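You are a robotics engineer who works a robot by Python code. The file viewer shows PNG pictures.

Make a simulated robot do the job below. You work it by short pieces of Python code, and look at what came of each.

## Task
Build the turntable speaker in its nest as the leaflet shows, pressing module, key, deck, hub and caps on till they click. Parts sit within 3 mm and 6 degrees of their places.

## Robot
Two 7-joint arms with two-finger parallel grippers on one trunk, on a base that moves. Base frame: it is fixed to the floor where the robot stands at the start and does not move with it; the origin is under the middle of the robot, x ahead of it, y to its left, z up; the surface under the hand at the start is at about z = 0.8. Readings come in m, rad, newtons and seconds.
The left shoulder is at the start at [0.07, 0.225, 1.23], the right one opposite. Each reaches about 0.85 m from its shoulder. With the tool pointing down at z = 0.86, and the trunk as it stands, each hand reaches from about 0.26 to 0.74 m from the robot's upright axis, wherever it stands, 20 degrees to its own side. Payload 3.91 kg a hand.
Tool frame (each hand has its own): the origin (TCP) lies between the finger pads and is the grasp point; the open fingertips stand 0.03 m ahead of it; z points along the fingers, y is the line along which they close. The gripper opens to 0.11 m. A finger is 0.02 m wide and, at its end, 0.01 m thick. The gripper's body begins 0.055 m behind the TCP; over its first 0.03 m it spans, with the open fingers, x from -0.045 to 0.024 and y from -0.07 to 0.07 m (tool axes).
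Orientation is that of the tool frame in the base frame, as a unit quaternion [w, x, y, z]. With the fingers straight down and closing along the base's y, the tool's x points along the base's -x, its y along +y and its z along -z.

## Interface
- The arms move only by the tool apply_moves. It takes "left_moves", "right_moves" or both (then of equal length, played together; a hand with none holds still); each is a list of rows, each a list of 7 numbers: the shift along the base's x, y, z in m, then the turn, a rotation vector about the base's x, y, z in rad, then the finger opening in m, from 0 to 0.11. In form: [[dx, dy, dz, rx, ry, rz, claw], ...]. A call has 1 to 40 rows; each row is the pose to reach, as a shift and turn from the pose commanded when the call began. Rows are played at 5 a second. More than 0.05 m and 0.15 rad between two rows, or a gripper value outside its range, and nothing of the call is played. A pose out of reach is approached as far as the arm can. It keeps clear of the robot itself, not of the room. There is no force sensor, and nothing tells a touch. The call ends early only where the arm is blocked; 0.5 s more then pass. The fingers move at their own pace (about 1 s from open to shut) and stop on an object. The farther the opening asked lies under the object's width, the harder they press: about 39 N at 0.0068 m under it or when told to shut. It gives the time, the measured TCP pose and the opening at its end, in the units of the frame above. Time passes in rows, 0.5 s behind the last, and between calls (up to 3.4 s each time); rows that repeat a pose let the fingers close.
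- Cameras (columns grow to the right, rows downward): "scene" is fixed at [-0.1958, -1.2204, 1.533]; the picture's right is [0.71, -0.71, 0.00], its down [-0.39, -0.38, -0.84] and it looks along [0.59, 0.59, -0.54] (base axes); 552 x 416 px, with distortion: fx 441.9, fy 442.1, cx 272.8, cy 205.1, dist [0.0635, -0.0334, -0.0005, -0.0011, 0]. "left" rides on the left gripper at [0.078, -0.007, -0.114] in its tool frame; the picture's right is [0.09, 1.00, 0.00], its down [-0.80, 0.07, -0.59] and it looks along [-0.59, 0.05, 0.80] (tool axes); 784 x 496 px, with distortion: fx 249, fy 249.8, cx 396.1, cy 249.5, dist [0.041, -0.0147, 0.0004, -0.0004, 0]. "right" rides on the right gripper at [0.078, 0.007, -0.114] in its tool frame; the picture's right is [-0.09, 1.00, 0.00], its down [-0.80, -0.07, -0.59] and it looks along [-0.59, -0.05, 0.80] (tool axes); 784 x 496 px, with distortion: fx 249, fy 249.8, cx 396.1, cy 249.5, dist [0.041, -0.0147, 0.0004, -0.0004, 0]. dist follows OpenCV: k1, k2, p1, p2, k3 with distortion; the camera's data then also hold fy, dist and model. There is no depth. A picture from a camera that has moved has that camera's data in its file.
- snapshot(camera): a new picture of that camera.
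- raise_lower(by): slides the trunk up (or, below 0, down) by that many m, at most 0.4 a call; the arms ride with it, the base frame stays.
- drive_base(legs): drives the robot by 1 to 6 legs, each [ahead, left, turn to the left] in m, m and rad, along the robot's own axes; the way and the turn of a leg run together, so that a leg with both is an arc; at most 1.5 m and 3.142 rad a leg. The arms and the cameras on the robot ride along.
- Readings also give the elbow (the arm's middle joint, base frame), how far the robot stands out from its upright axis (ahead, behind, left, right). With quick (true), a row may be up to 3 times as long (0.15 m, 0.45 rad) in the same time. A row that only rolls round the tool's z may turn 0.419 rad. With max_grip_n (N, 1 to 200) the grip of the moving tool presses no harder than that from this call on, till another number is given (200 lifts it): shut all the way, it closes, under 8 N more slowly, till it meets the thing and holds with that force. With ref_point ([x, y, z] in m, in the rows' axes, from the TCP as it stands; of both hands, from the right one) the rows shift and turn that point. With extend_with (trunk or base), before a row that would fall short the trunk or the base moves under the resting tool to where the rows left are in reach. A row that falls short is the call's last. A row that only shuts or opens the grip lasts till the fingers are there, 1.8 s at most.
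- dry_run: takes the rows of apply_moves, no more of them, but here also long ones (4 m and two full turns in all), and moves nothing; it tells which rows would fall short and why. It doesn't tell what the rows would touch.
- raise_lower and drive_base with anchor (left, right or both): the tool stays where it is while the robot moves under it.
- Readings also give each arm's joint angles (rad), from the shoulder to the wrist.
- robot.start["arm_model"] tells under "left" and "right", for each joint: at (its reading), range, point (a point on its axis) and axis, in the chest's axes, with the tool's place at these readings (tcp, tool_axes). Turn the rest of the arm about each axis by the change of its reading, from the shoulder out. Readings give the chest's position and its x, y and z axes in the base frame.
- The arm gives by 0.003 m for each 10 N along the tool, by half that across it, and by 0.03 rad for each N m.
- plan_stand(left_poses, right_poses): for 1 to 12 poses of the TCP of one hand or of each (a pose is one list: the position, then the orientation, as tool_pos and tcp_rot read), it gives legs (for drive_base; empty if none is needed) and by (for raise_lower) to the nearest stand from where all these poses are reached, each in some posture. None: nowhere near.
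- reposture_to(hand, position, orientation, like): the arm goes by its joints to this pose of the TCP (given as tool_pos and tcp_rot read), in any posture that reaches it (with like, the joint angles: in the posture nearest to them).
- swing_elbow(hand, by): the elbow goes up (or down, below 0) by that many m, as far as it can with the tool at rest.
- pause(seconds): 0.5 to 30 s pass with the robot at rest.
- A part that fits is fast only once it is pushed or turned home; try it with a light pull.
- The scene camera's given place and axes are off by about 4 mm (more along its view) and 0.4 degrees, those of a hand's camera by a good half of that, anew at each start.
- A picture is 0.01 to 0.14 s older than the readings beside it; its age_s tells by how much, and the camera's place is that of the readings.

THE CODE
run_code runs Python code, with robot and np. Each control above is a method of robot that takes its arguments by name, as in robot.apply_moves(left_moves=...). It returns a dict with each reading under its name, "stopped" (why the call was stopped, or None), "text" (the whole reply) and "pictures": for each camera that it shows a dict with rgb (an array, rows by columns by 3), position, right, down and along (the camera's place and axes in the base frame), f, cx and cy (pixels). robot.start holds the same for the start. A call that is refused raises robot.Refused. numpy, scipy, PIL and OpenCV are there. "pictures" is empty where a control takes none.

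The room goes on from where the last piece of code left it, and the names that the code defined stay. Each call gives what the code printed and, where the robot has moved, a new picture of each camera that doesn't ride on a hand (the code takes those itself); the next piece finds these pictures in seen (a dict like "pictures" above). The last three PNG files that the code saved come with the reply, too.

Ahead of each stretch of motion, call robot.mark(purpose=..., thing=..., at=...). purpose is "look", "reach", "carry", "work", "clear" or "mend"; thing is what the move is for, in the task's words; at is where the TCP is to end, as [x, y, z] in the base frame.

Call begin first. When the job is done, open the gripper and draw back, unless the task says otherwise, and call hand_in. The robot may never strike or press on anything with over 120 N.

Request:
begin()

```text
The code runs in /workdir/runs/start0.
clock: 0.0
left_tool_pos: [0.4419, -0.0308, 1.1619]
left_tcp_rot: [0.0, 0.001, 1.0, 0.0]
left_width: 0.11
left_joint angles: [2.63, -0.002, -2.225, 1.662, -0.796, 0.997, -3.004]
left_elbow: [0.2258, 0.2073, 1.4844]
right_tool_pos: [0.3733, -0.4882, 1.0766]
right_tcp_rot: [0.0, 0.0, 1.0, 0.0]
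right_width: 0.1102
right_joint angles: [0.086, 2.047, -0.11, 1.847, -1.415, 0.449, 1.836]
right_elbow: [0.0803, -0.4912, 1.3639]
trunk travel left (down, up): [-0.725, 0.215]
robot x, y, heading: [0.0029, -0.0034, 0.0]
stands out: [0.488, 0.265, 0.288, 0.567]
chest position: [0.0044, -0.0026, 1.2301]
chest axes: [[1.0, 0.0, -0.0031], [0.0, 1.0, 0.0023], [0.0031, -0.0023, 1.0]]
at 0 s; pictures: scene
```

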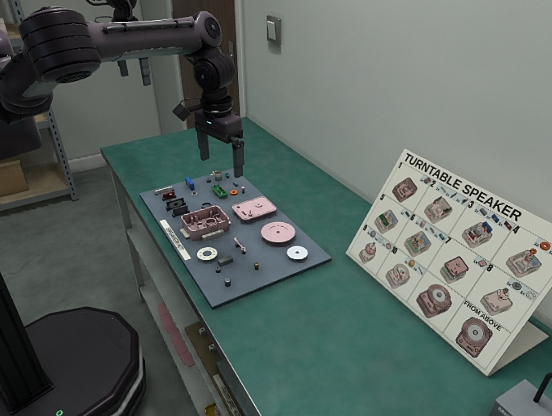

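```python
import numpy as np, cv2, json
from PIL import Image
print(robot.start.keys())
print(robot.start['text'])
print(robot.start['arm_model'])
P={}
for c in ['scene','left','right']:
    r=robot.snapshot(camera=c)
    p=r['pictures'][c]
    P[c]=p
    print(c,{k:v for k,v in p.items() if k!='rgb'})
    im=Image.fromarray(p['rgb'])
    s=3 if c=='scene' else 2
    im.resize((im.width*s,im.height*s),Image.LANCZOS).save(f'{c}0.png')
```

```text
dict_keys(['stopped', 'text', 'clock', 'left_tool_pos', 'left_tcp_rot', 'left_width', 'left_joint angles', 'left_elbow', 'right_tool_pos', 'right_tcp_rot', 'right_width', 'right_joint angles', 'right_elbow', 'trunk travel left (down, up)', 'robot x, y, heading', 'stands out', 'chest position', 'chest axes', 'pictures', 'arm_model'])
clock: 0.0
left_tool_pos: [0.4419, -0.0308, 1.1619]
left_tcp_rot: [0.0, 0.001, 1.0, 0.0]
left_width: 0.11
left_joint angles: [2.63, -0.002, -2.225, 1.662, -0.796, 0.997, -3.004]
left_elbow: [0.2258, 0.2073, 1.4844]
right_tool_pos: [0.3733, -0.4882, 1.0766]
right_tcp_rot: [0.0, 0.0, 1.0, 0.0]
right_width: 0.1102
right_joint angles: [0.086, 2.047, -0.11, 1.847, -1.415, 0.449, 1.836]
right_elbow: [0.0803, -0.4912, 1.3639]
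trunk travel left (down, up): [-0.725, 0.215]
robot x, y, heading: [0.0029, -0.0034, 0.0]
stands out: [0.488, 0.265, 0.288, 0.567]
chest position: [0.0044, -0.0026, 1.2301]
chest axes: [[1.0, 0.0, -0.0031], [0.0, 1.0, 0.0023], [0.0031, -0.0023, 1.0]]
{'left': {'at': [2.63056, -0.0014, -2.22564, 1.66243, -0.79622, 0.99588, -3.00406], 'range': [[-1.15192, 2.96706], [-0.40143, 2.56563], [-2.56563, 2.56563], [0.03491, 2.51327], [-1.46608, 1.46608], [-2.00713, 2.00713], [-3.00197, 3.00197]], 'point': [[0.0661, 0.1578, 0.0], [0.0661, 0.2278, -0.0001], [0.1099, 0.2279, 0.0785], [0.2227, 0.2121, 0.2561], [0.3715, -0.0146, 0.1664], [0.4341, -0.0235, 0.1261], [0.4345, -0.0237, 0.0711]], 'axis': [[0.0, -1.0, 0.0023], [-0.8738, 0.0011, 0.4863], [-0.4863, -0.0006, -0.8738], [0.6935, 0.6081, -0.3864], [-0.5329, 0.072, -0.8431], [0.1384, 0.9904, -0.0029], [-0.0067, 0.0039, 1.0]], 'slides': [False, False, False, False, False, False, False], 'tcp': [0.4354, -0.0242, -0.0639], 'tool_axes': [[-1.0, 0.0014, -0.0067], [0.0014, 1.0, -0.0039], [0.0067, -0.0039, -1.0]]}, 'right': {'at': [0.08552, 2.04692, -0.11065, 1.84726, -1.41616, 0.44925, 1.83644], 'range': [[-1.15192, 2.96706], [-0.40143, 2.56563], [-2.56563, 2.56563], [0.03491, 2.51327], [-1.46608, 1.46608], [-2.00713, 2.00713], [-3.00197, 3.00197]], 'point': [[0.0661, -0.1522, 0.0008], [0.0661, -0.2222, 0.0009], [0.0625, -0.3021, 0.0422], [0.0739, -0.4895, 0.1383], [0.3556, -0.4517, 0.1087], [0.3644, -0.4834, 0.0413], [0.3647, -0.4835, -0.0137]], 'axis': [[0.0, -1.0, 0.0023], [-0.9961, -0.0002, -0.0885], [-0.0406, -0.8877, 0.4586], [0.0318, 0.4576, 0.8886], [0.2336, -0.8678, 0.4385], [0.9651, 0.2618, 0.004], [0.0051, -0.0034, -1.0]], 'slides': [False, False, False, False, False, False, False], 'tcp': [0.3654, -0.484, -0.1487], 'tool_axes':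 [[-1.0, 0.0007, -0.0051], [0.0007, 1.0, -0.0034], [0.0051, -0.0034, -1.0]]}}
scene {'position': array([-0.1958, -1.2204,  1.533 ]), 'right': array([ 0.7061, -0.7081,  0.    ]), 'down': array([-0.3857, -0.3846, -0.8387]), 'along': array([ 0.5939,  0.5922, -0.5446]), 'f': 441.9, 'cx': 272.8, 'cy': 205.1, 'fy': 442.1, 'dist': array([ 0.0635, -0.0334, -0.0005, -0.0011,  0.    ]), 'model': 'radial', 'age_s': 0.039}
left {'position': array([ 0.3657, -0.0373,  1.2773]), 'right': array([-8.730e-02,  9.961e-01,  3.000e-04]), 'down': array([0.8015, 0.0701, 0.5939]), 'along': array([ 0.5917,  0.0521, -0.8045]), 'f': 249.0, 'cx': 396.1, 'cy': 249.5, 'fy': 249.8, 'dist': array([ 0.041 , -0.0147,  0.0004, -0.0004,  0.    ]), 'model': 'radial', 'age_s': 0.023}
right {'position': array([ 0.2962, -0.4822,  1.1911]), 'right': array([8.890e-02, 9.961e-01, 4.000e-04]), 'down': array([ 0.802 , -0.0719,  0.5928]), 'along': array([ 0.5906, -0.0523, -0.8053]), 'f': 249.0, 'cx': 396.1, 'cy': 249.5, 'fy': 249.8, 'dist': array([ 0.041 , -0.0147,  0.0004, -0.0004,  0.    ]), 'model': 'radial', 'age_s': 0.015}
at 0 s; pictures: scene0.png, left0.png, right0.png
```

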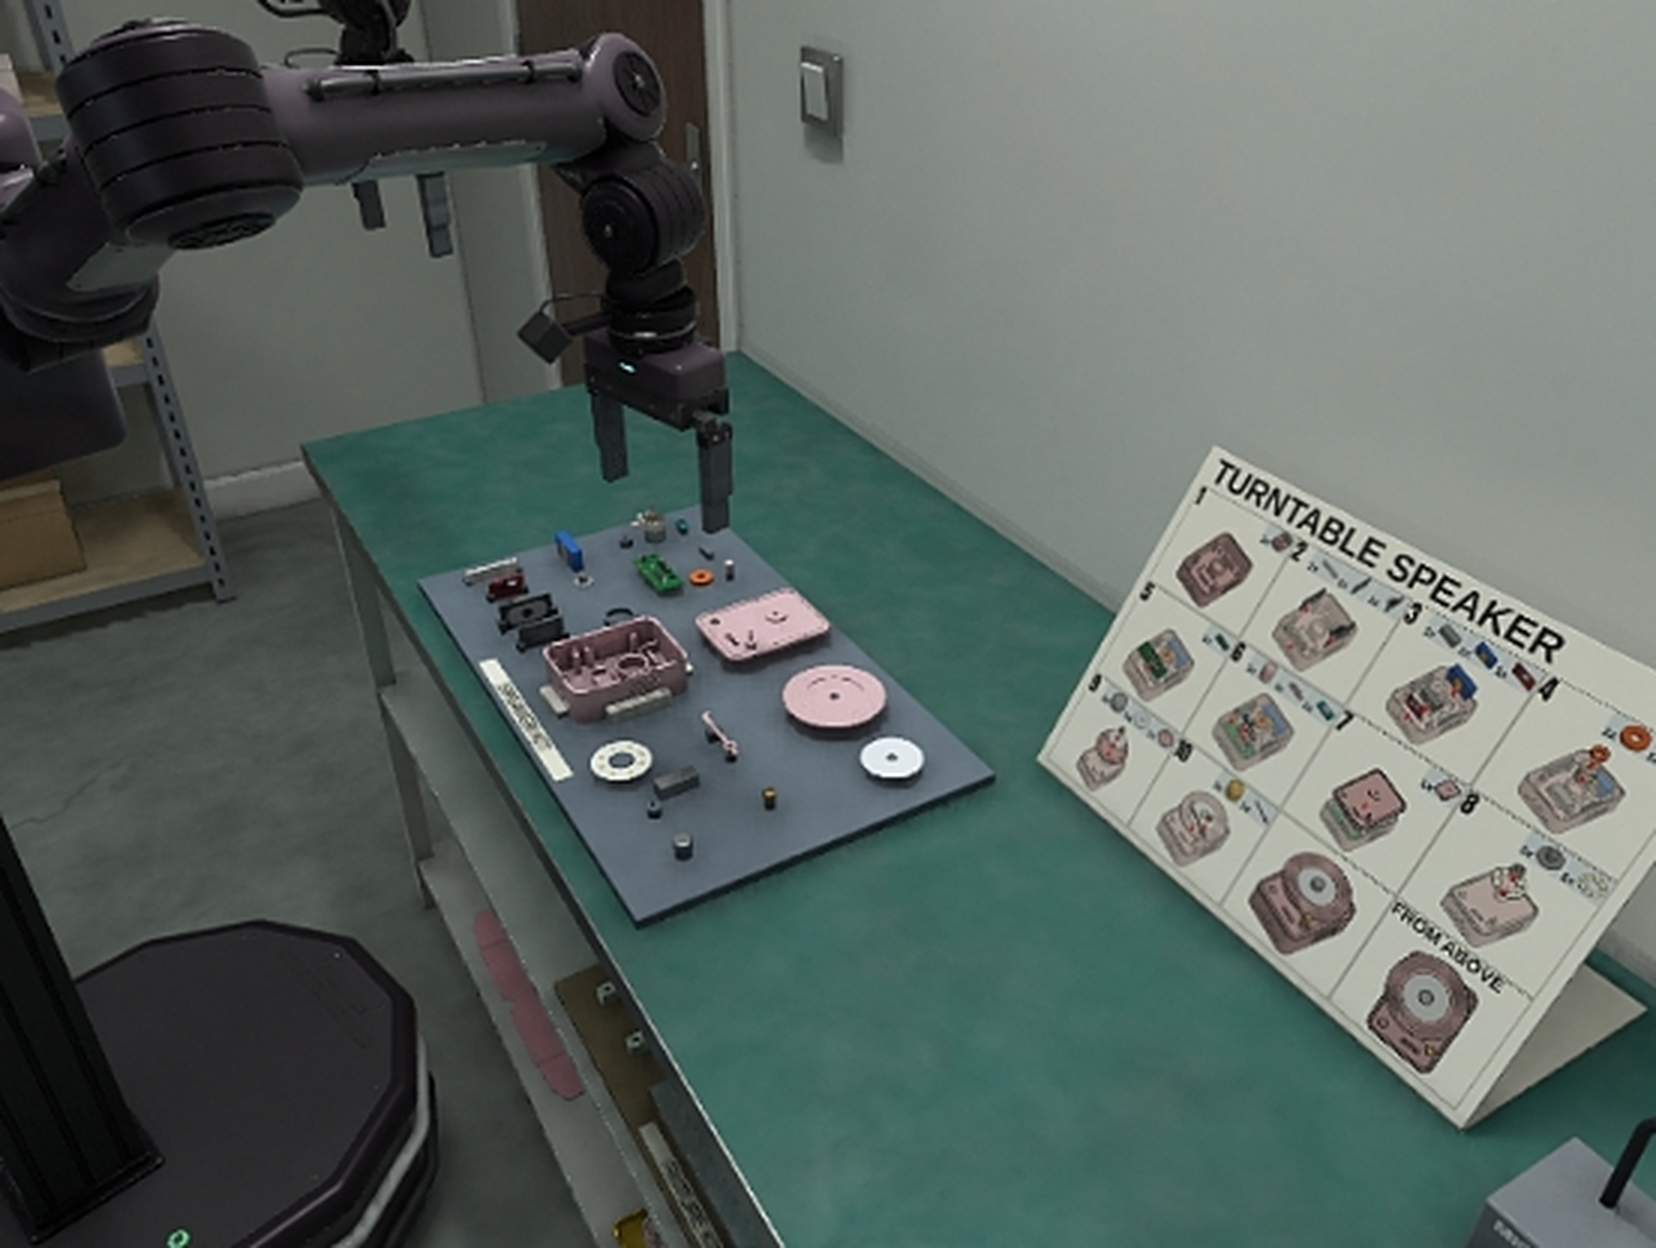

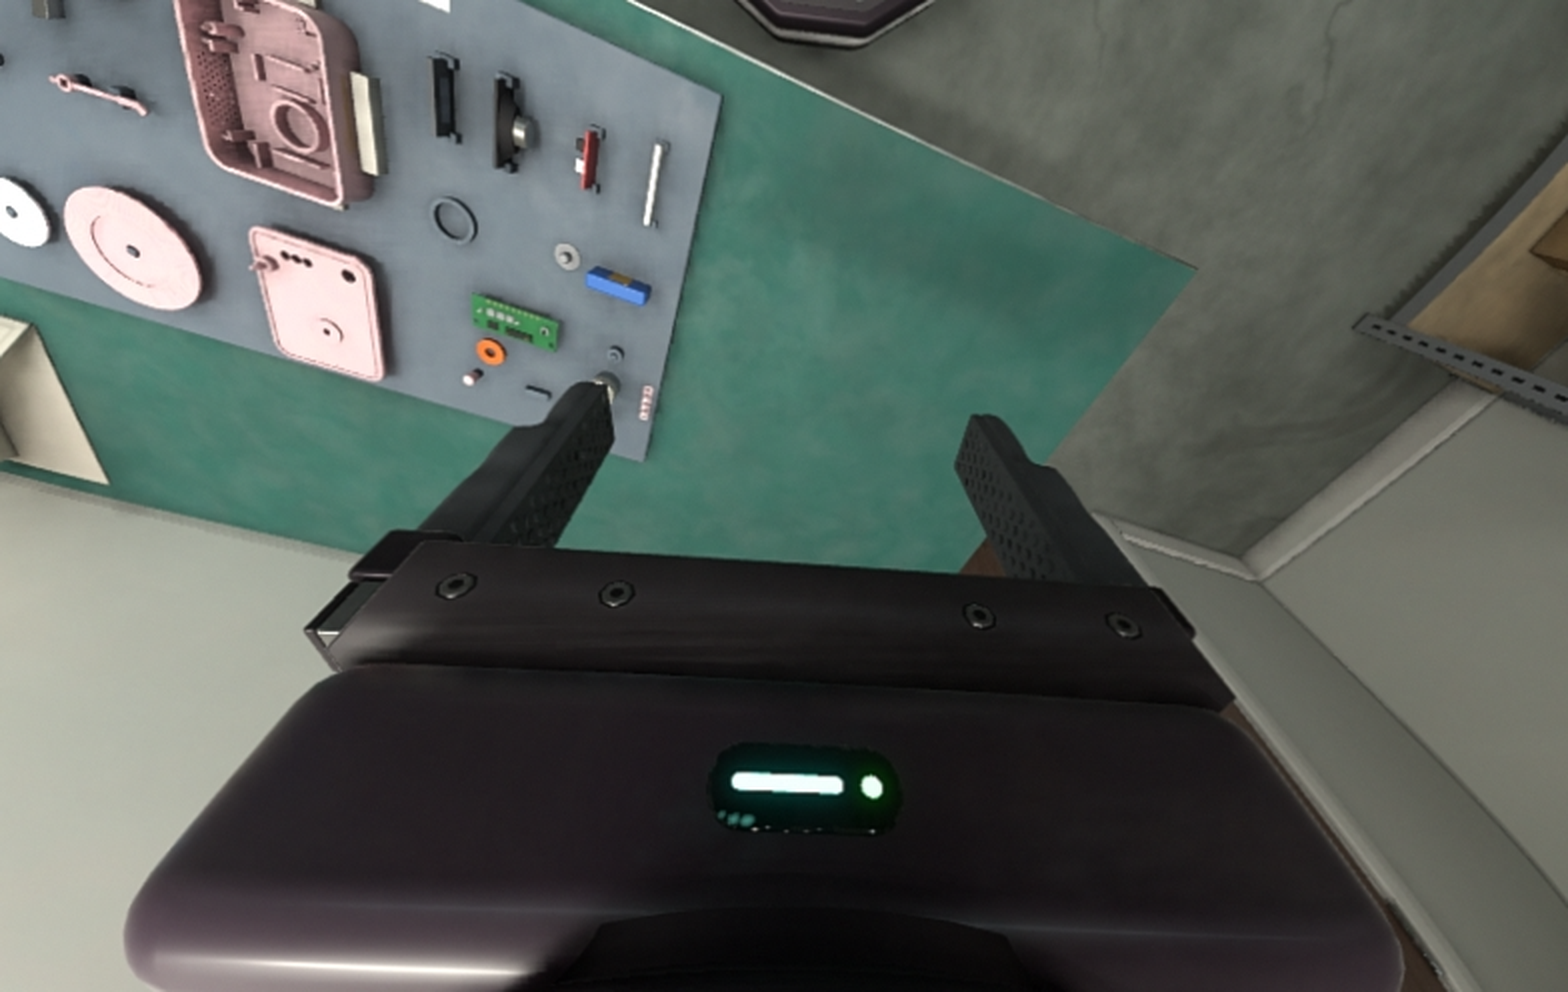

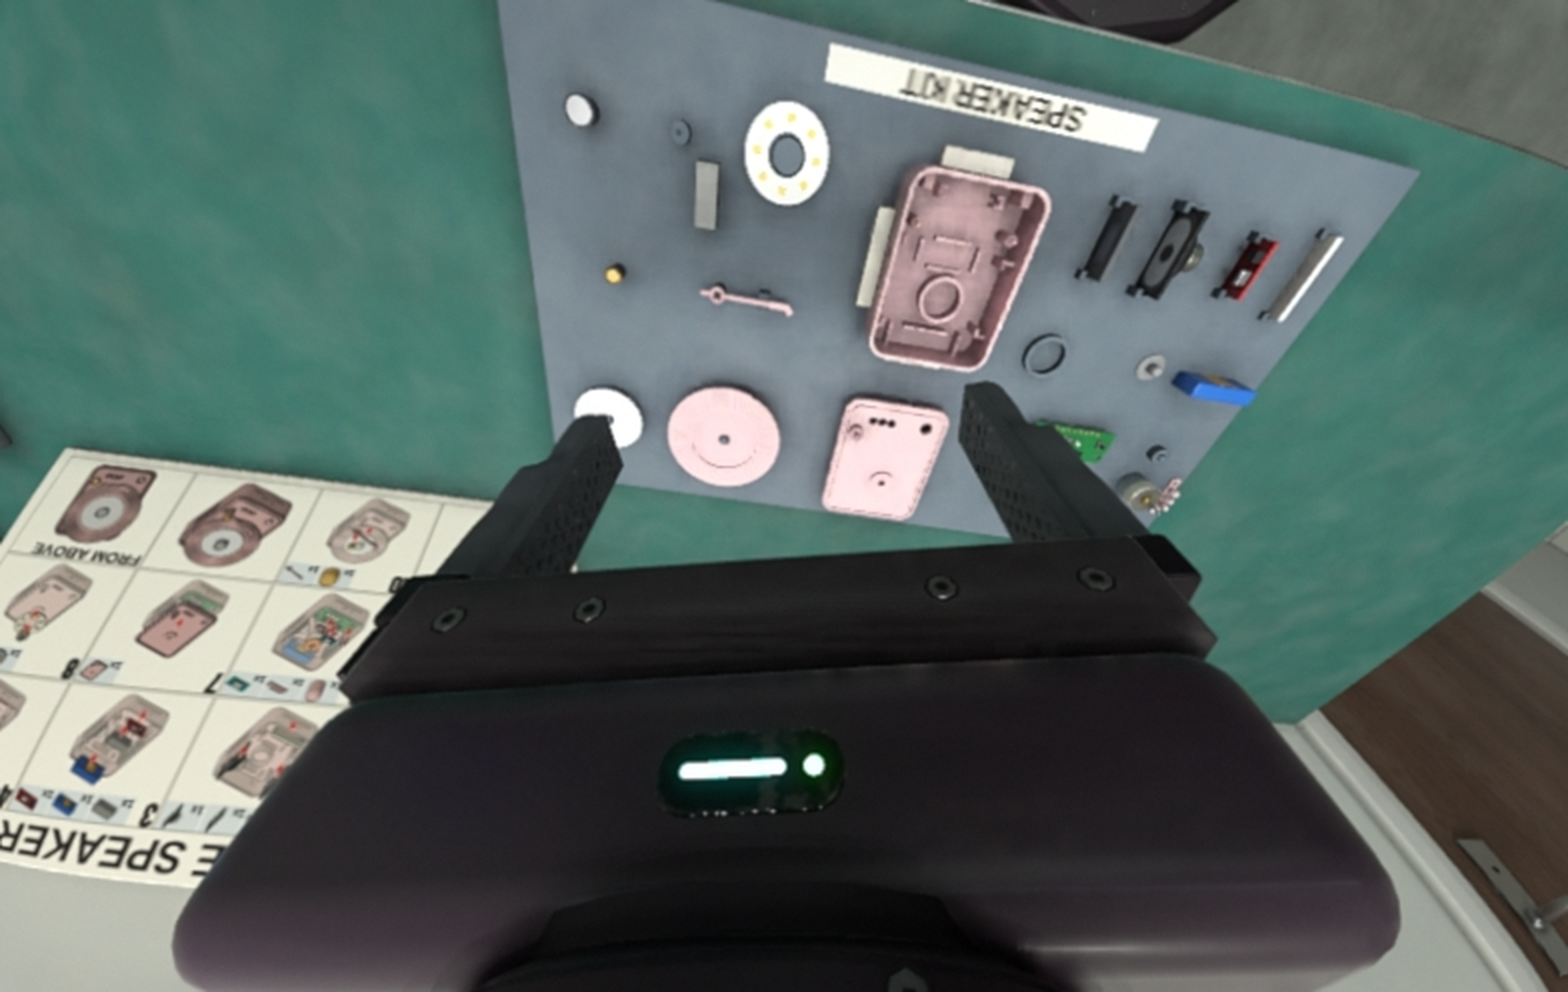

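```python
from scipy.spatial.transform import Rotation as Rot
def snap(c,n=1):
    acc=None
    for i in range(n):
        p=robot.snapshot(camera=c)['pictures'][c]
        a=p['rgb'].astype(np.float32)
        acc=a if acc is None else acc+a
    p=dict(p); p['rgb']=np.clip(acc/n+0.5,0,255).astype(np.uint8); p['f32']=acc/n
    return p
def Kd(p):
    return np.array([[p['f'],0,p['cx']],[0,p['fy'],p['cy']],[0,0,1.]]),np.array(p['dist'],float)
def Rc(p):
    M=np.stack([p['right'],p['down'],p['along']],1).astype(float)
    u,s,vt=np.linalg.svd(M); return u@vt
def ray(p,uv):
    K,d=Kd(p); uv=np.array(uv,float).reshape(-1,1,2)
    n=cv2.undistortPointsIter(uv,K,d,None,None,(3,50,1e-10)).reshape(-1,2)
    v=np.c_[n,np.ones(len(n))]@Rc(p).T
    return v/np.linalg.norm(v,axis=1,keepdims=True)
def onz(p,uv,z):
    v=ray(p,uv); o=np.array(p['position']); t=(z-o[2])/v[:,2]
    return (o+v*t[:,None]).squeeze()
def proj(p,X):
    X=np.array(X,float).reshape(-1,3); c=(X-np.array(p['position']))@Rc(p)
    x=c[:,0]/c[:,2]; y=c[:,1]/c[:,2]; k1,k2,p1,p2,k3=p['dist']; r2=x*x+y*y
    g=1+k1*r2+k2*r2**2+k3*r2**3
    xd=x*g+2*p1*x*y+p2*(r2+2*x*x); yd=y*g+p1*(r2+2*y*y)+2*p2*x*y
    return np.c_[p['f']*xd+p['cx'],p['fy']*yd+p['cy']].squeeze()
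def tri(obs):
    A=np.zeros((3,3));b=np.zeros(3)
    for p,uv in obs:
        v=ray(p,uv)[0]; M=np.eye(3)-np.outer(v,v); A+=M; b+=M@np.array(p['position'])
    X=np.linalg.solve(A,b)
    return X,[np.round(proj(p,X)-np.array(uv),2) for p,uv in obs]
def crop(p,box,s,name,grid=0,rot=False):
    img=p['rgb'] if isinstance(p,dict) else p
    x0,y0,x1,y1=box
    im=cv2.resize(img[y0:y1,x0:x1],None,fx=s,fy=s,interpolation=cv2.INTER_CUBIC)
    if grid:
        for x in range((x0//grid+1)*grid,x1,grid):
            X=int((x-x0+0.5)*s); cv2.line(im,(X,0),(X,8),(255,255,0),1); cv2.putText(im,str(x),(X-12,20),0,0.4,(255,255,0),1)
        for y in range((y0//grid+1)*grid,y1,grid):
            Y=int((y-y0+0.5)*s); cv2.line(im,(0,Y),(8,Y),(255,255,0),1); cv2.putText(im,str(y),(10,Y+4),0,0.4,(255,255,0),1)
    if rot: im=im[::-1,::-1]
    Image.fromarray(im).save(name); return im
S0=snap('scene',12); L0=snap('left',8); R0=snap('right',8)
crop(S0,(340,140,552,385),6,'a.png')
crop(S0,(130,160,340,315),7,'b.png',grid=20)
crop(R0,(240,0,720,280),3,'c.png',grid=20)
```

```text
at 0 s; pictures: a.png, b.png, c.png
```

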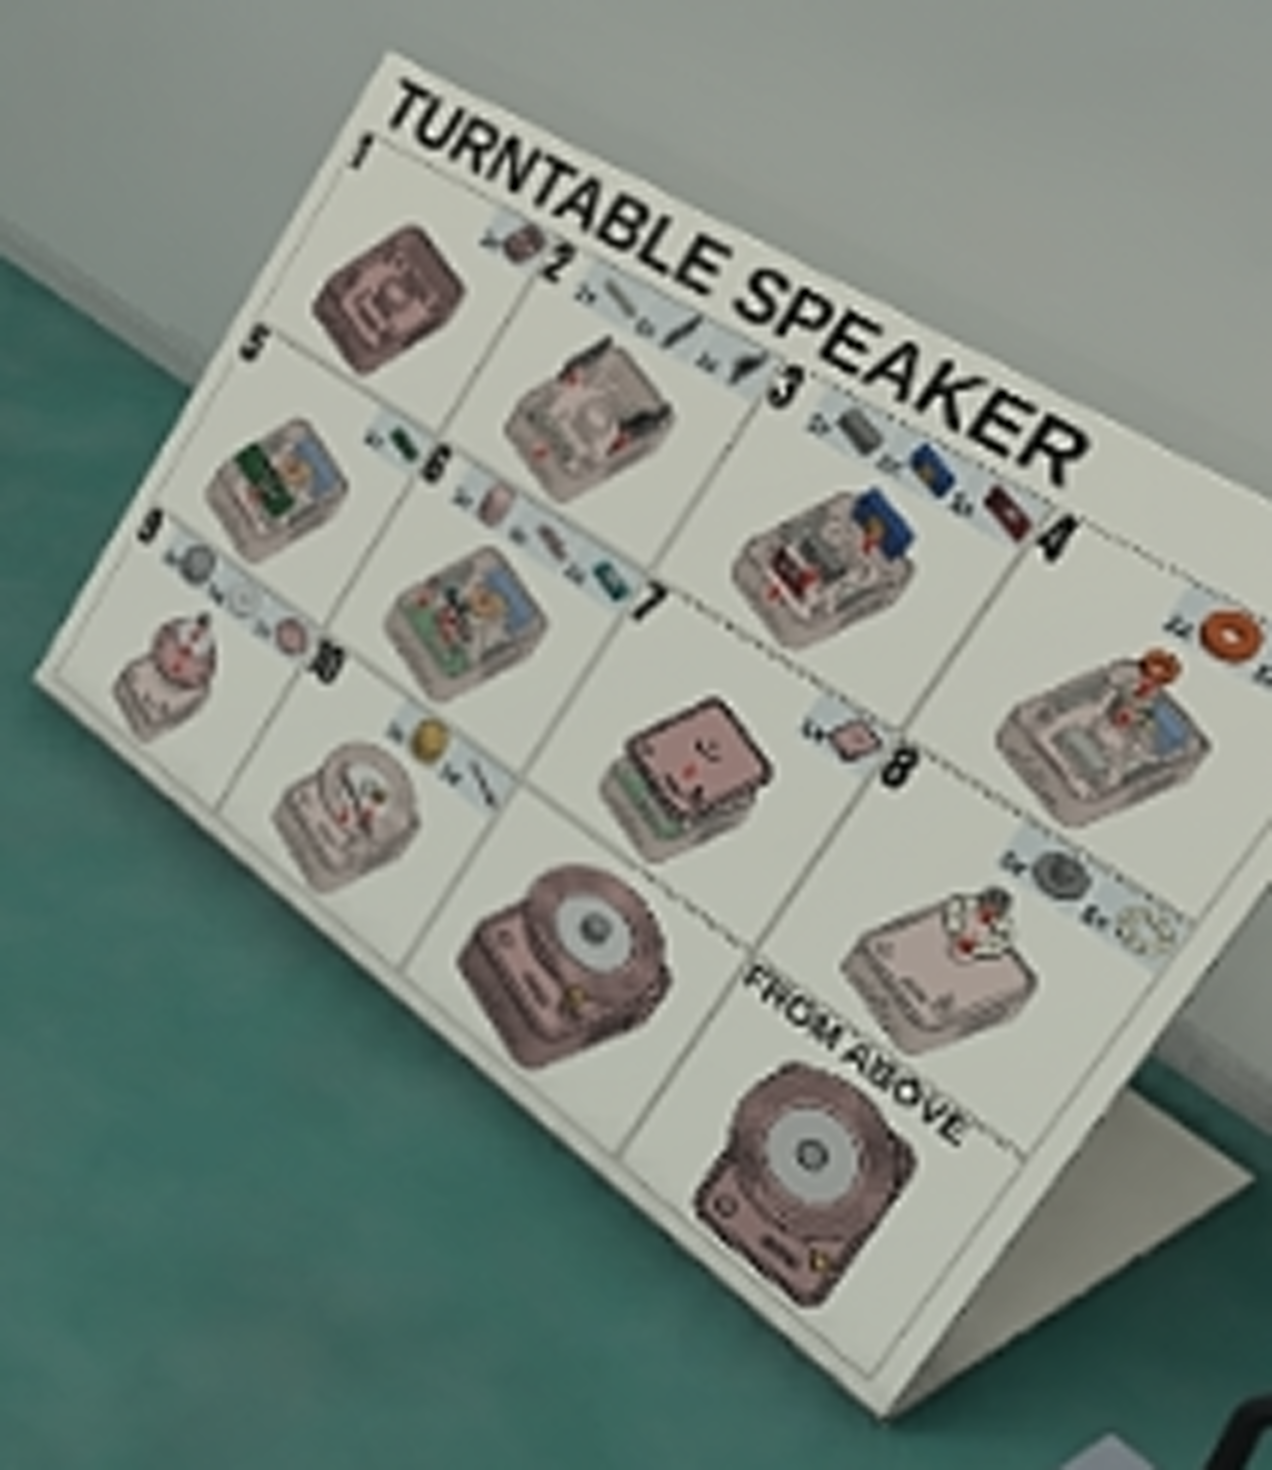

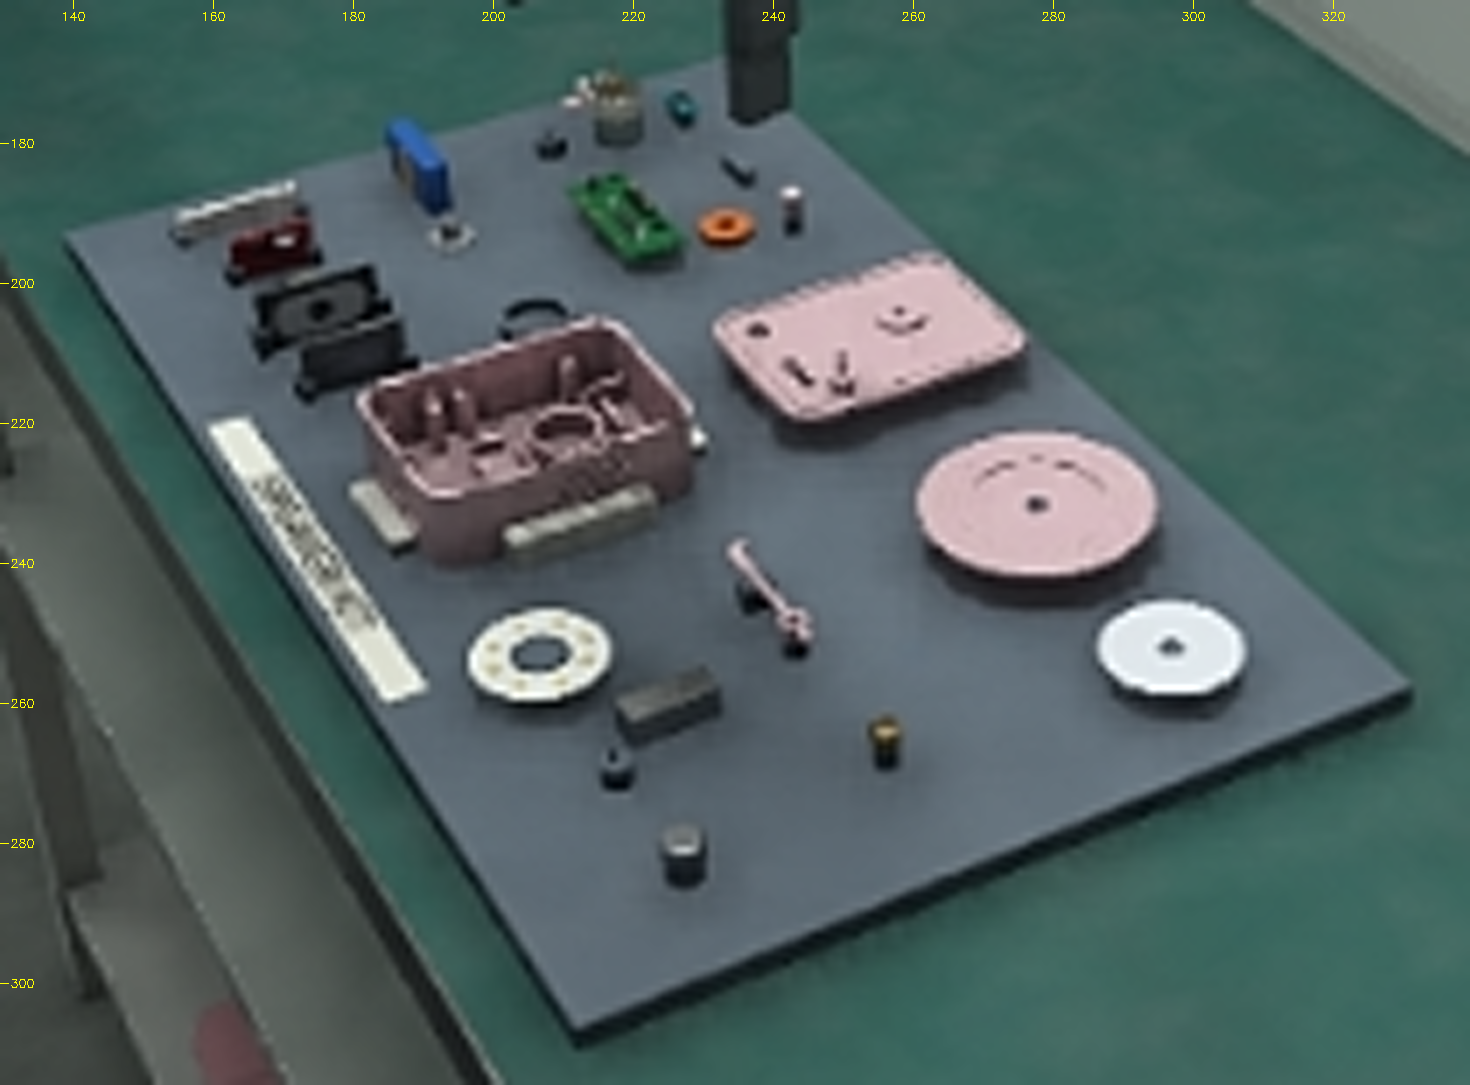

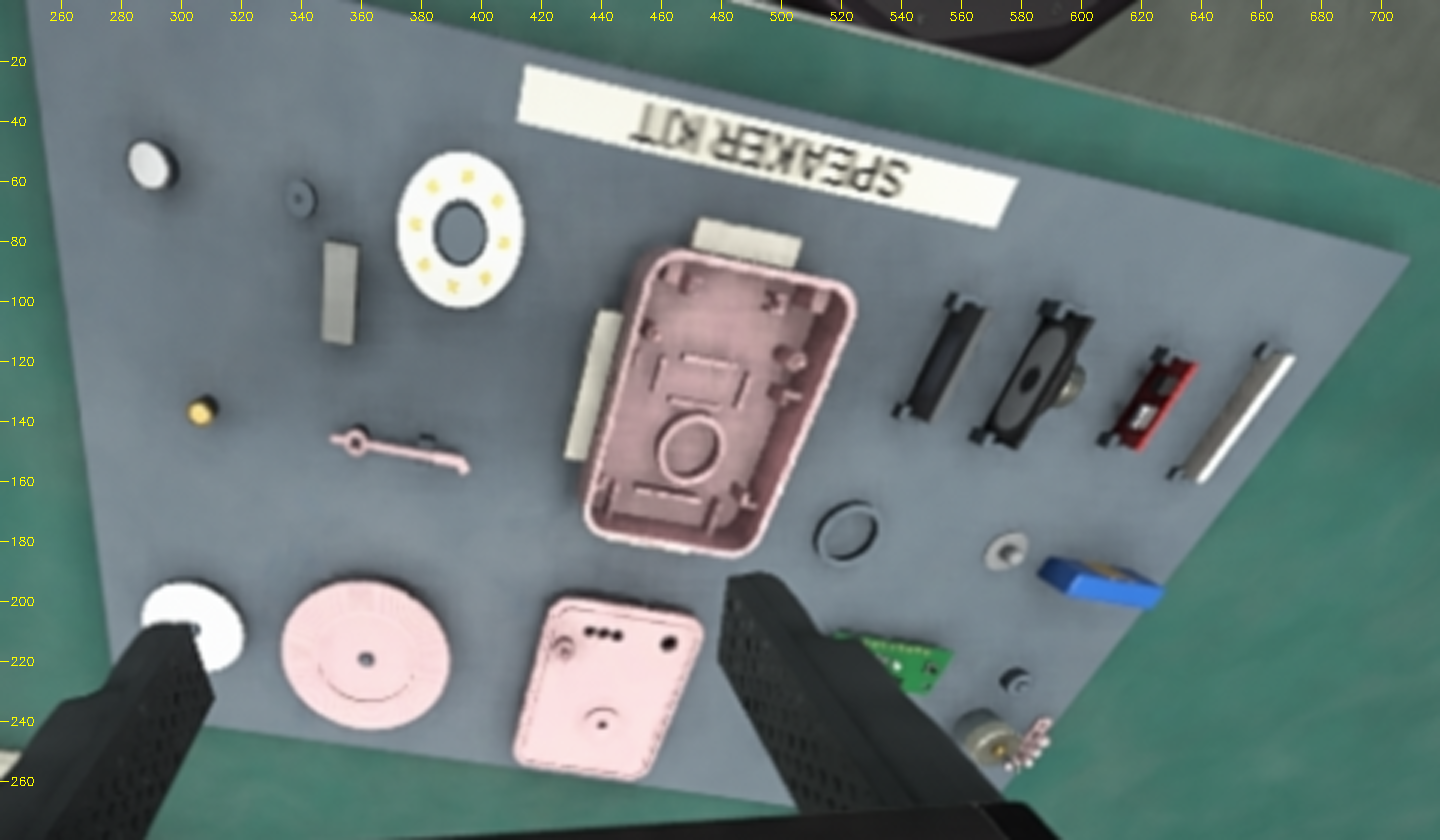

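```python
# mat near-left corner
def sc(x,y): return (130+x/7-0.5,160+y/7-0.5)
def rc(x,y): return (240+x/3-0.5,y/3-0.5)
print(tri([(S0,sc(65,236)),(R0,rc(1411,258)),(L0,(721/2,96/2))]))
print('platter hole',tri([(S0,sc(1037,504)),(R0,rc(367,659)),(L0,(133/2,250/2))]))
print('label hole',tri([(S0,sc(1171,648)),(L0,(11/2,211/2))]))
print('deck hole',tri([(S0,sc(758,329)),(R0,rc(669,643)),(L0,(348/2,275/2))]))
print('ring',tri([(S0,sc(540,653)),(R0,rc(460,232))]))
for n,uv in dict(nl=(65,236),nr=(577,1030),fr=(1412,686)).items():
    print(n,onz(S0,sc(*uv),0.808))
def lc(x,y): return (340+x/6-0.5,140+y/6-0.5)
print('leaf bl',onz(S0,lc(35,680),0.8),'br',onz(S0,lc(885,1420),0.8),'back',onz(S0,lc(1255,1178),0.8))
print(tri([(S0,lc(885,1420)),(R0,(67/2,450/2))]))
print(tri([(S0,lc(35,680)),(L0,(30/2,320/2))]))
crop(L0,(0,0,380,250),4,'c.png',grid=20)
crop(R0,(0,215,260,455),5,'a.png',rot=True)
```

```text
(array([ 0.35290271, -0.08803211,  0.80775724]), [array([ 1.56, -0.55]), array([ 0.77, -2.7 ]), array([ 1.29, -1.33])])
platter hole (array([ 0.49295763, -0.55558366,  0.82912798]), [array([ 0.96, -0.67]), array([ 0.47, -0.98]), array([-0.04, -0.93])])
label hole (array([ 0.46852459, -0.64628211,  0.8242357 ]), [array([ 0.69, -0.61]), array([ 0.44, -1.41])])
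deck hole (array([ 0.49689256, -0.39068873,  0.83090016]), [array([ 1.15, -0.5 ]), array([ 0.93, -1.05]), array([-0.06, -1.09])])
ring (array([ 0.30731178, -0.48577473,  0.82138856]), [array([ 0.99, -0.17]), array([ 0.94, -2.29])])
nl [ 0.3475723  -0.08790871  0.808     ]
nr [ 0.20674162 -0.62844592  0.808     ]
fr [ 0.5264529  -0.71012269  0.808     ]
leaf bl [ 0.57528758 -0.71862339  0.8       ] br [ 0.46939106 -1.12849761  0.8       ] back [ 0.65489122 -1.17655364  0.8       ]
(array([ 0.46596371, -1.12961315,  0.80702528]), [array([ 0.79, -0.89]), array([ 0.28, -1.26])])
(array([ 0.56979819, -0.72231933,  0.80545573]), [array([ 0.05, -0.05]), array([ 0.04, -0.09])])
at 0 s; pictures: c.png, a.png
```

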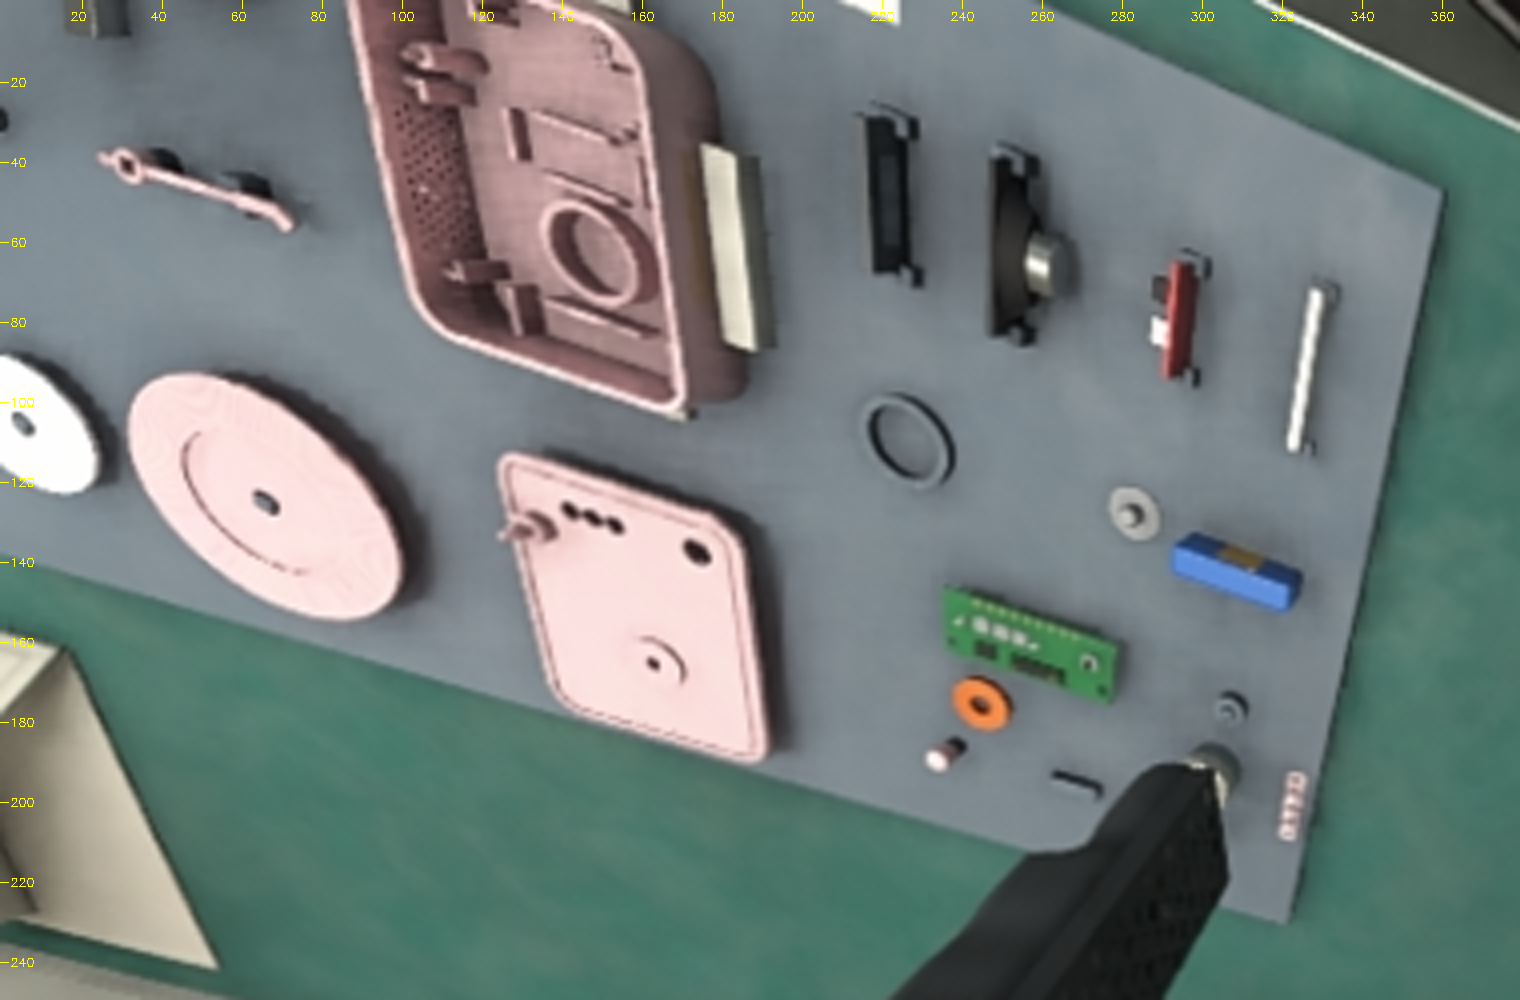

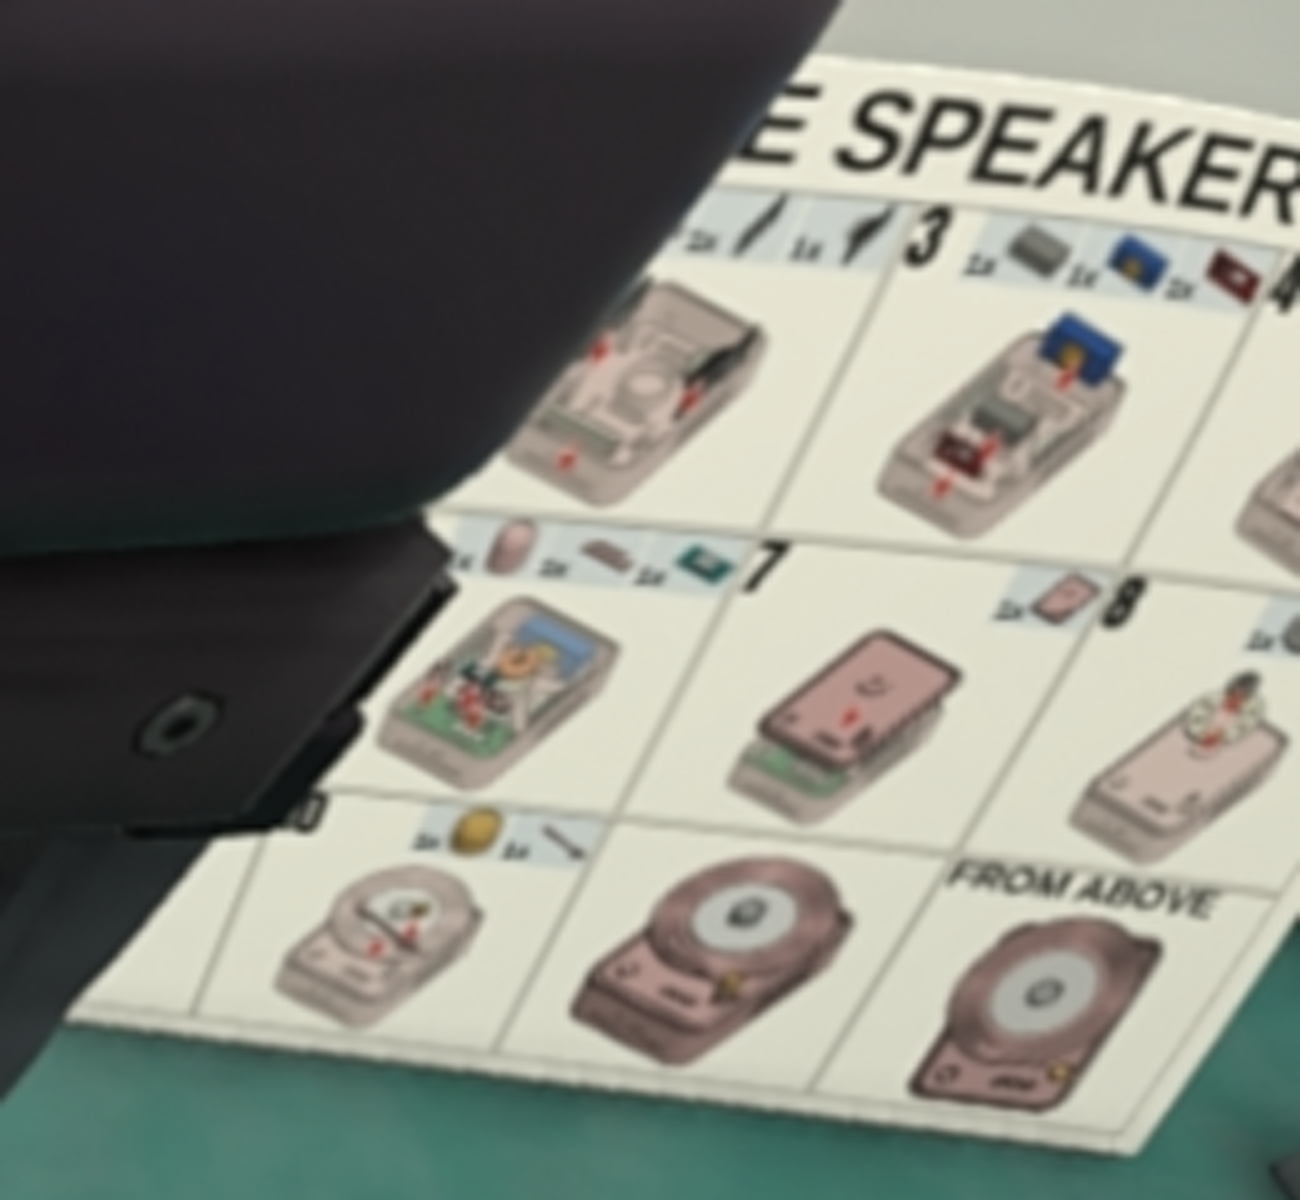

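```python
import time
A=np.array([0.570,-0.722,0.805]);B=np.array([0.466,-1.130,0.807])
u=(B-A);u[2]=0;u/=np.linalg.norm(u)
v=ray(S0,lc(390,52))[0];o=S0['position'];t=((A-o)@u)/(v@u);T=o+t*v
print(T,np.linalg.norm(T-A),np.degrees(np.arctan2(T[2]-A[2],np.linalg.norm((T-A)[:2]))))
up=(T-A)/np.linalg.norm(T-A); nl=np.cross(u,up); print(nl)
def q2R(q): return Rot.from_quat([q[1],q[2],q[3],q[0]])
def R2q(R):
    x,y,z,w=R.as_quat(); return [w,x,y,z]
st=robot.start
cmd={h:dict(p=np.array(st[h+'_tool_pos']),R=q2R(st[h+'_tcp_rot']),w=0.11) for h in ['left','right']}
for h,p in (('left',L0),('right',R0)):
    Rt=cmd[h]['R'].as_matrix()
    print(h,Rt.T@(p['position']-cmd[h]['p']),(Rt.T@Rc(p)).T)
r=robot.snapshot(camera='right'); print({k:v for k,v in r.items() if k!='pictures'})
# leaflet viewing pose
zt=-nl if nl[0]<0 else nl
for name,s_up in (('low',0.17),('high',0.29)):
    xt=-up; yt=np.cross(zt,xt); Rv=Rot.from_matrix(np.stack([xt,yt,zt],1))
    pv=(A+B)/2+up*s_up-zt*0.07
    d=pv-cmd['right']['p']; rv=(Rv*cmd['right']['R'].inv()).as_rotvec()
    print(name,pv,rv,np.linalg.norm(pv-np.array([0.07,-0.225,1.23])))
    print(robot.dry_run(right_moves=[[*d,*rv,0.11]])['text'])
```

```text
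[ 0.71561681 -0.75911801  1.06552999] 0.3007621561057081 60.023751970747554
[-0.83939198  0.21396266  0.49964095]
left [ 0.07618685 -0.00665239 -0.1154    ] [[ 8.93128902e-02  9.96003576e-01 -2.89996738e-04]
 [-8.01314590e-01  7.16819548e-02 -5.93933182e-01]
 [-5.91538785e-01  5.32782677e-02  8.04514320e-01]]
right [ 0.0771  0.006  -0.1145] [[-8.89032368e-02  9.96040161e-01 -4.59776032e-04]
 [-8.02078080e-01 -7.18645011e-02 -5.92879623e-01]
 [-5.90564957e-01 -5.23401413e-02  8.05290967e-01]]
{'stopped': None, 'text': 'taken', 'taken': ''}
low [ 0.54154965 -0.93200285  0.98823441] [-0.13070925 -1.04196177 -0.22628673] 0.8835511894984275
right hand would fall short: row 1 (row 1: joint 1 at its end (1 is at the shoulder); short by 0.122 m and 0.262 rad; no clear posture reaches the last pose from here; it does with the base 0.0 m ahead and -0.2 to the left; with extend_with the robot looks for a place from which the rows are in reach)
high [ 0.59964877 -0.94681243  1.09218232] [-0.13070925 -1.04196177 -0.22628673] 0.9058337141325926
right hand would fall short: row 1 (row 1: joint 1 at its end (1 is at the shoulder); short by 0.147 m and 0.314 rad; no clear posture reaches the last pose from here; it does with the base 0.0 m ahead and -0.2 to the left; with extend_with the robot looks for a place from which the rows are in reach)
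at 0 s; pictures: scene
```

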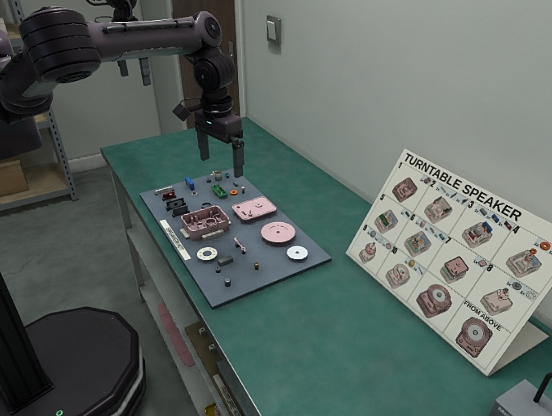

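```python
th=np.radians(-14.5); N=np.array([np.cos(th),np.sin(th),0]); Lv=np.array([-np.sin(th),np.cos(th),0]); Z=np.array([0,0,1.])
def nl_(X):
    X=np.array(X); return np.round(np.stack([X@N,X@Lv,X[...,2]],-1),4)
print('table edge',nl_(onz(R0,[(485,0),(720,62)],0.8)), nl_(onz(L0,[(315,0),(598,134)],0.8)), nl_(onz(S0,[(101,149),(261,415)],0.8)))
for z in (0.15,0.2,0.25,0.3):
    print(z,nl_(onz(S0,[(85,307),(124,320),(138,335),(143,370)],z)).tolist())
    print(z,nl_(onz(R0,[(582,21),(595,20)],z)).tolist(),nl_(onz(L0,[(392,21),(430,24)],z)).tolist())
print('leg foot',nl_(onz(S0,[(143,302)],0.0)))
crop(S0,(0,140,300,416),4,'a.png',grid=20)
```

```text
table edge [[ 0.338  -0.3041  0.8   ]
 [ 0.3412  0.0046  0.8   ]] [[ 0.3383 -0.0694  0.8   ]
 [ 0.342   0.4223  0.8   ]] [[ 0.3335  0.3986  0.8   ]
 [ 0.3302 -0.828   0.8   ]]
0.15 [[0.1213, 0.3275, 0.15], [0.241, 0.1715, 0.15], [0.2675, 0.0658, 0.15], [0.2376, -0.1018, 0.15]]
0.15 [[0.2186, 0.1522, 0.15], [0.2101, 0.19, 0.15]] [[0.2676, 0.0077, 0.15], [0.2323, 0.1294, 0.15]]
0.2 [[0.1211, 0.2712, 0.2], [0.2365, 0.1208, 0.2], [0.262, 0.0189, 0.2], [0.2332, -0.1426, 0.2]]
0.2 [[0.2277, 0.1261, 0.2], [0.2196, 0.162, 0.2]] [[0.2718, 0.0098, 0.2], [0.2381, 0.1262, 0.2]]
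0.25 [[0.1209, 0.2148, 0.25], [0.232, 0.0701, 0.25], [0.2565, -0.028, 0.25], [0.2288, -0.1834, 0.25]]
0.25 [[0.2368, 0.0999, 0.25], [0.229, 0.134, 0.25]] [[0.2761, 0.012, 0.25], [0.2439, 0.1229, 0.25]]
0.3 [[0.1207, 0.1585, 0.3], [0.2275, 0.0194, 0.3], [0.2511, -0.0748, 0.3], [0.2244, -0.2242, 0.3]]
0.3 [[0.2458, 0.0737, 0.3], [0.2385, 0.106, 0.3]] [[0.2803, 0.0141, 0.3], [0.2497, 0.1196, 0.3]]
leg foot [0.3601 0.3893 0.    ]
at 0 s; pictures: a.png
```

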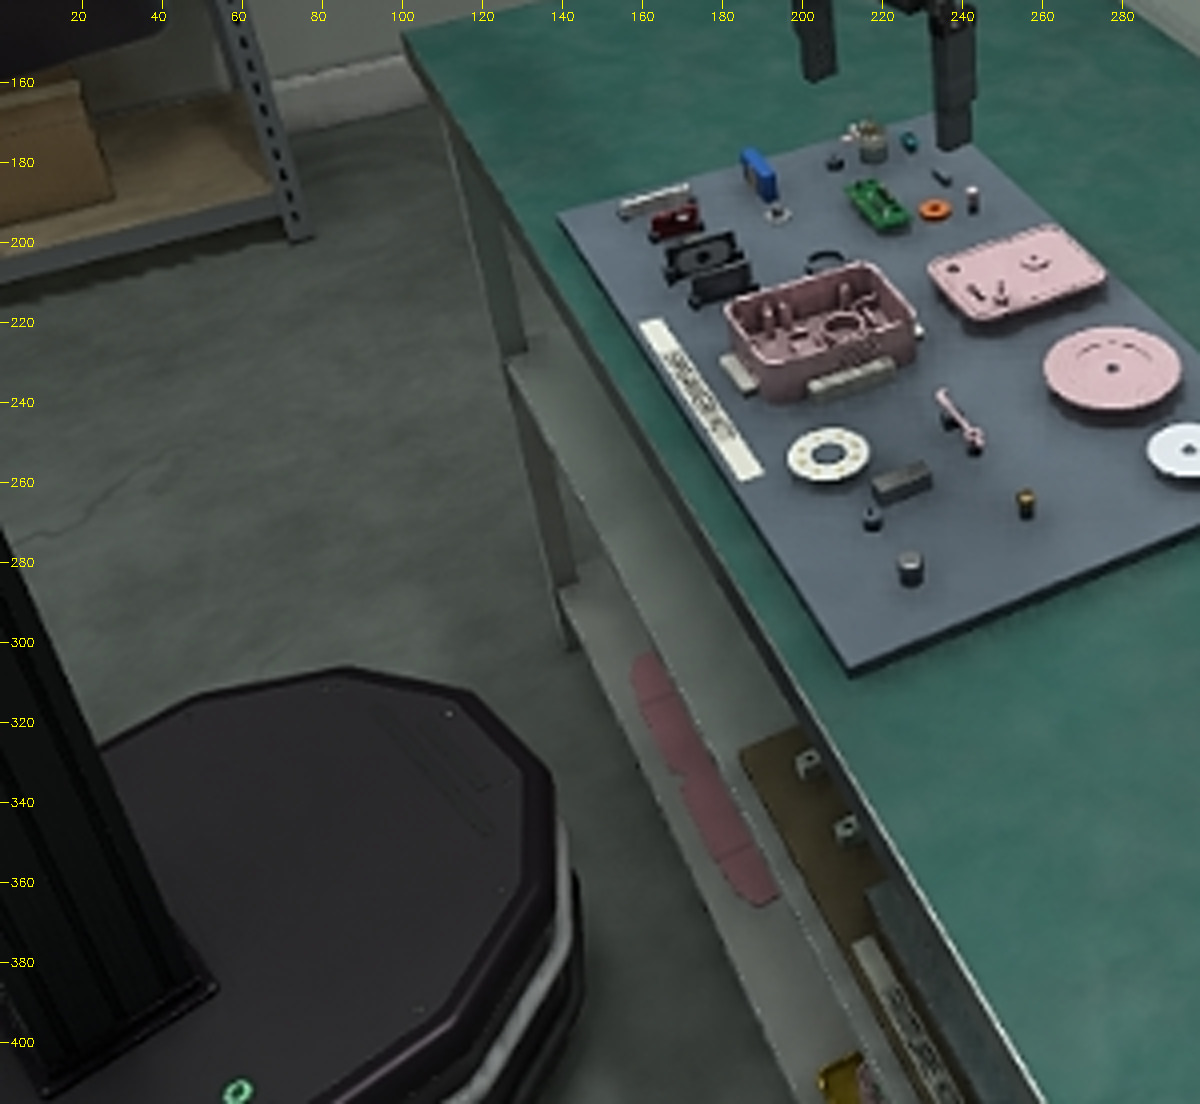

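```python
th=np.radians(-14.9); N=np.array([np.cos(th),np.sin(th),0]); Lv=np.array([-np.sin(th),np.cos(th),0])
goal=N*0.0+Lv*(-0.28); x0,y0,h0=st['robot x, y, heading']
d=goal[:2]-np.array([x0,y0]); a=-th/2
way=np.array([[np.cos(a),-np.sin(a)],[np.sin(a),np.cos(a)]])@d*(a/np.sin(a))
print(goal,way)
Rz=Rot.from_rotvec([0,0,th])
robot.mark(purpose='reach',thing='speaker kit and leaflet',at=list(goal+Rz.apply(cmd['right']['p'])))
r=robot.drive_base(legs=[[float(way[0]),float(way[1]),float(th)]])
print(r['text'])
L1=snap('left',6);R1=snap('right',6)
crop(L1,(0,0,784,300),2,'a.png',grid=20);crop(R1,(0,0,784,496),2,'b.png',grid=20)
```

```text
[-0.07199718 -0.2705853   0.        ] [-0.0397333  -0.27541649]
clock: 2.8
left_tool_pos: [0.3473, -0.4064, 1.1622]
left_tcp_rot: [0.0, 0.127, 0.992, 0.001]
left_width: 0.11
left_joint angles: [2.63, -0.002, -2.227, 1.662, -0.796, 0.998, -3.005]
left_elbow: [0.1996, -0.119, 1.4865]
right_tool_pos: [0.1646, -0.8315, 1.0754]
right_tcp_rot: [-0.001, 0.127, 0.992, 0.002]
right_width: 0.1102
right_joint angles: [0.084, 2.047, -0.108, 1.847, -1.417, 0.45, 1.836]
right_elbow: [-0.1209, -0.7617, 1.3681]
trunk travel left (down, up): [-0.725, 0.215]
robot x, y, heading: [-0.0742, -0.2677, -0.251]
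stands out: [0.488, 0.265, 0.288, 0.568]
chest position: [-0.0705, -0.2692, 1.2298]
chest axes: [[0.9679, -0.2512, -0.0031], [0.2512, 0.9679, 0.0028], [0.0023, -0.0035, 1.0]]
at 3 s; pictures: scene, a.png, b.png
```

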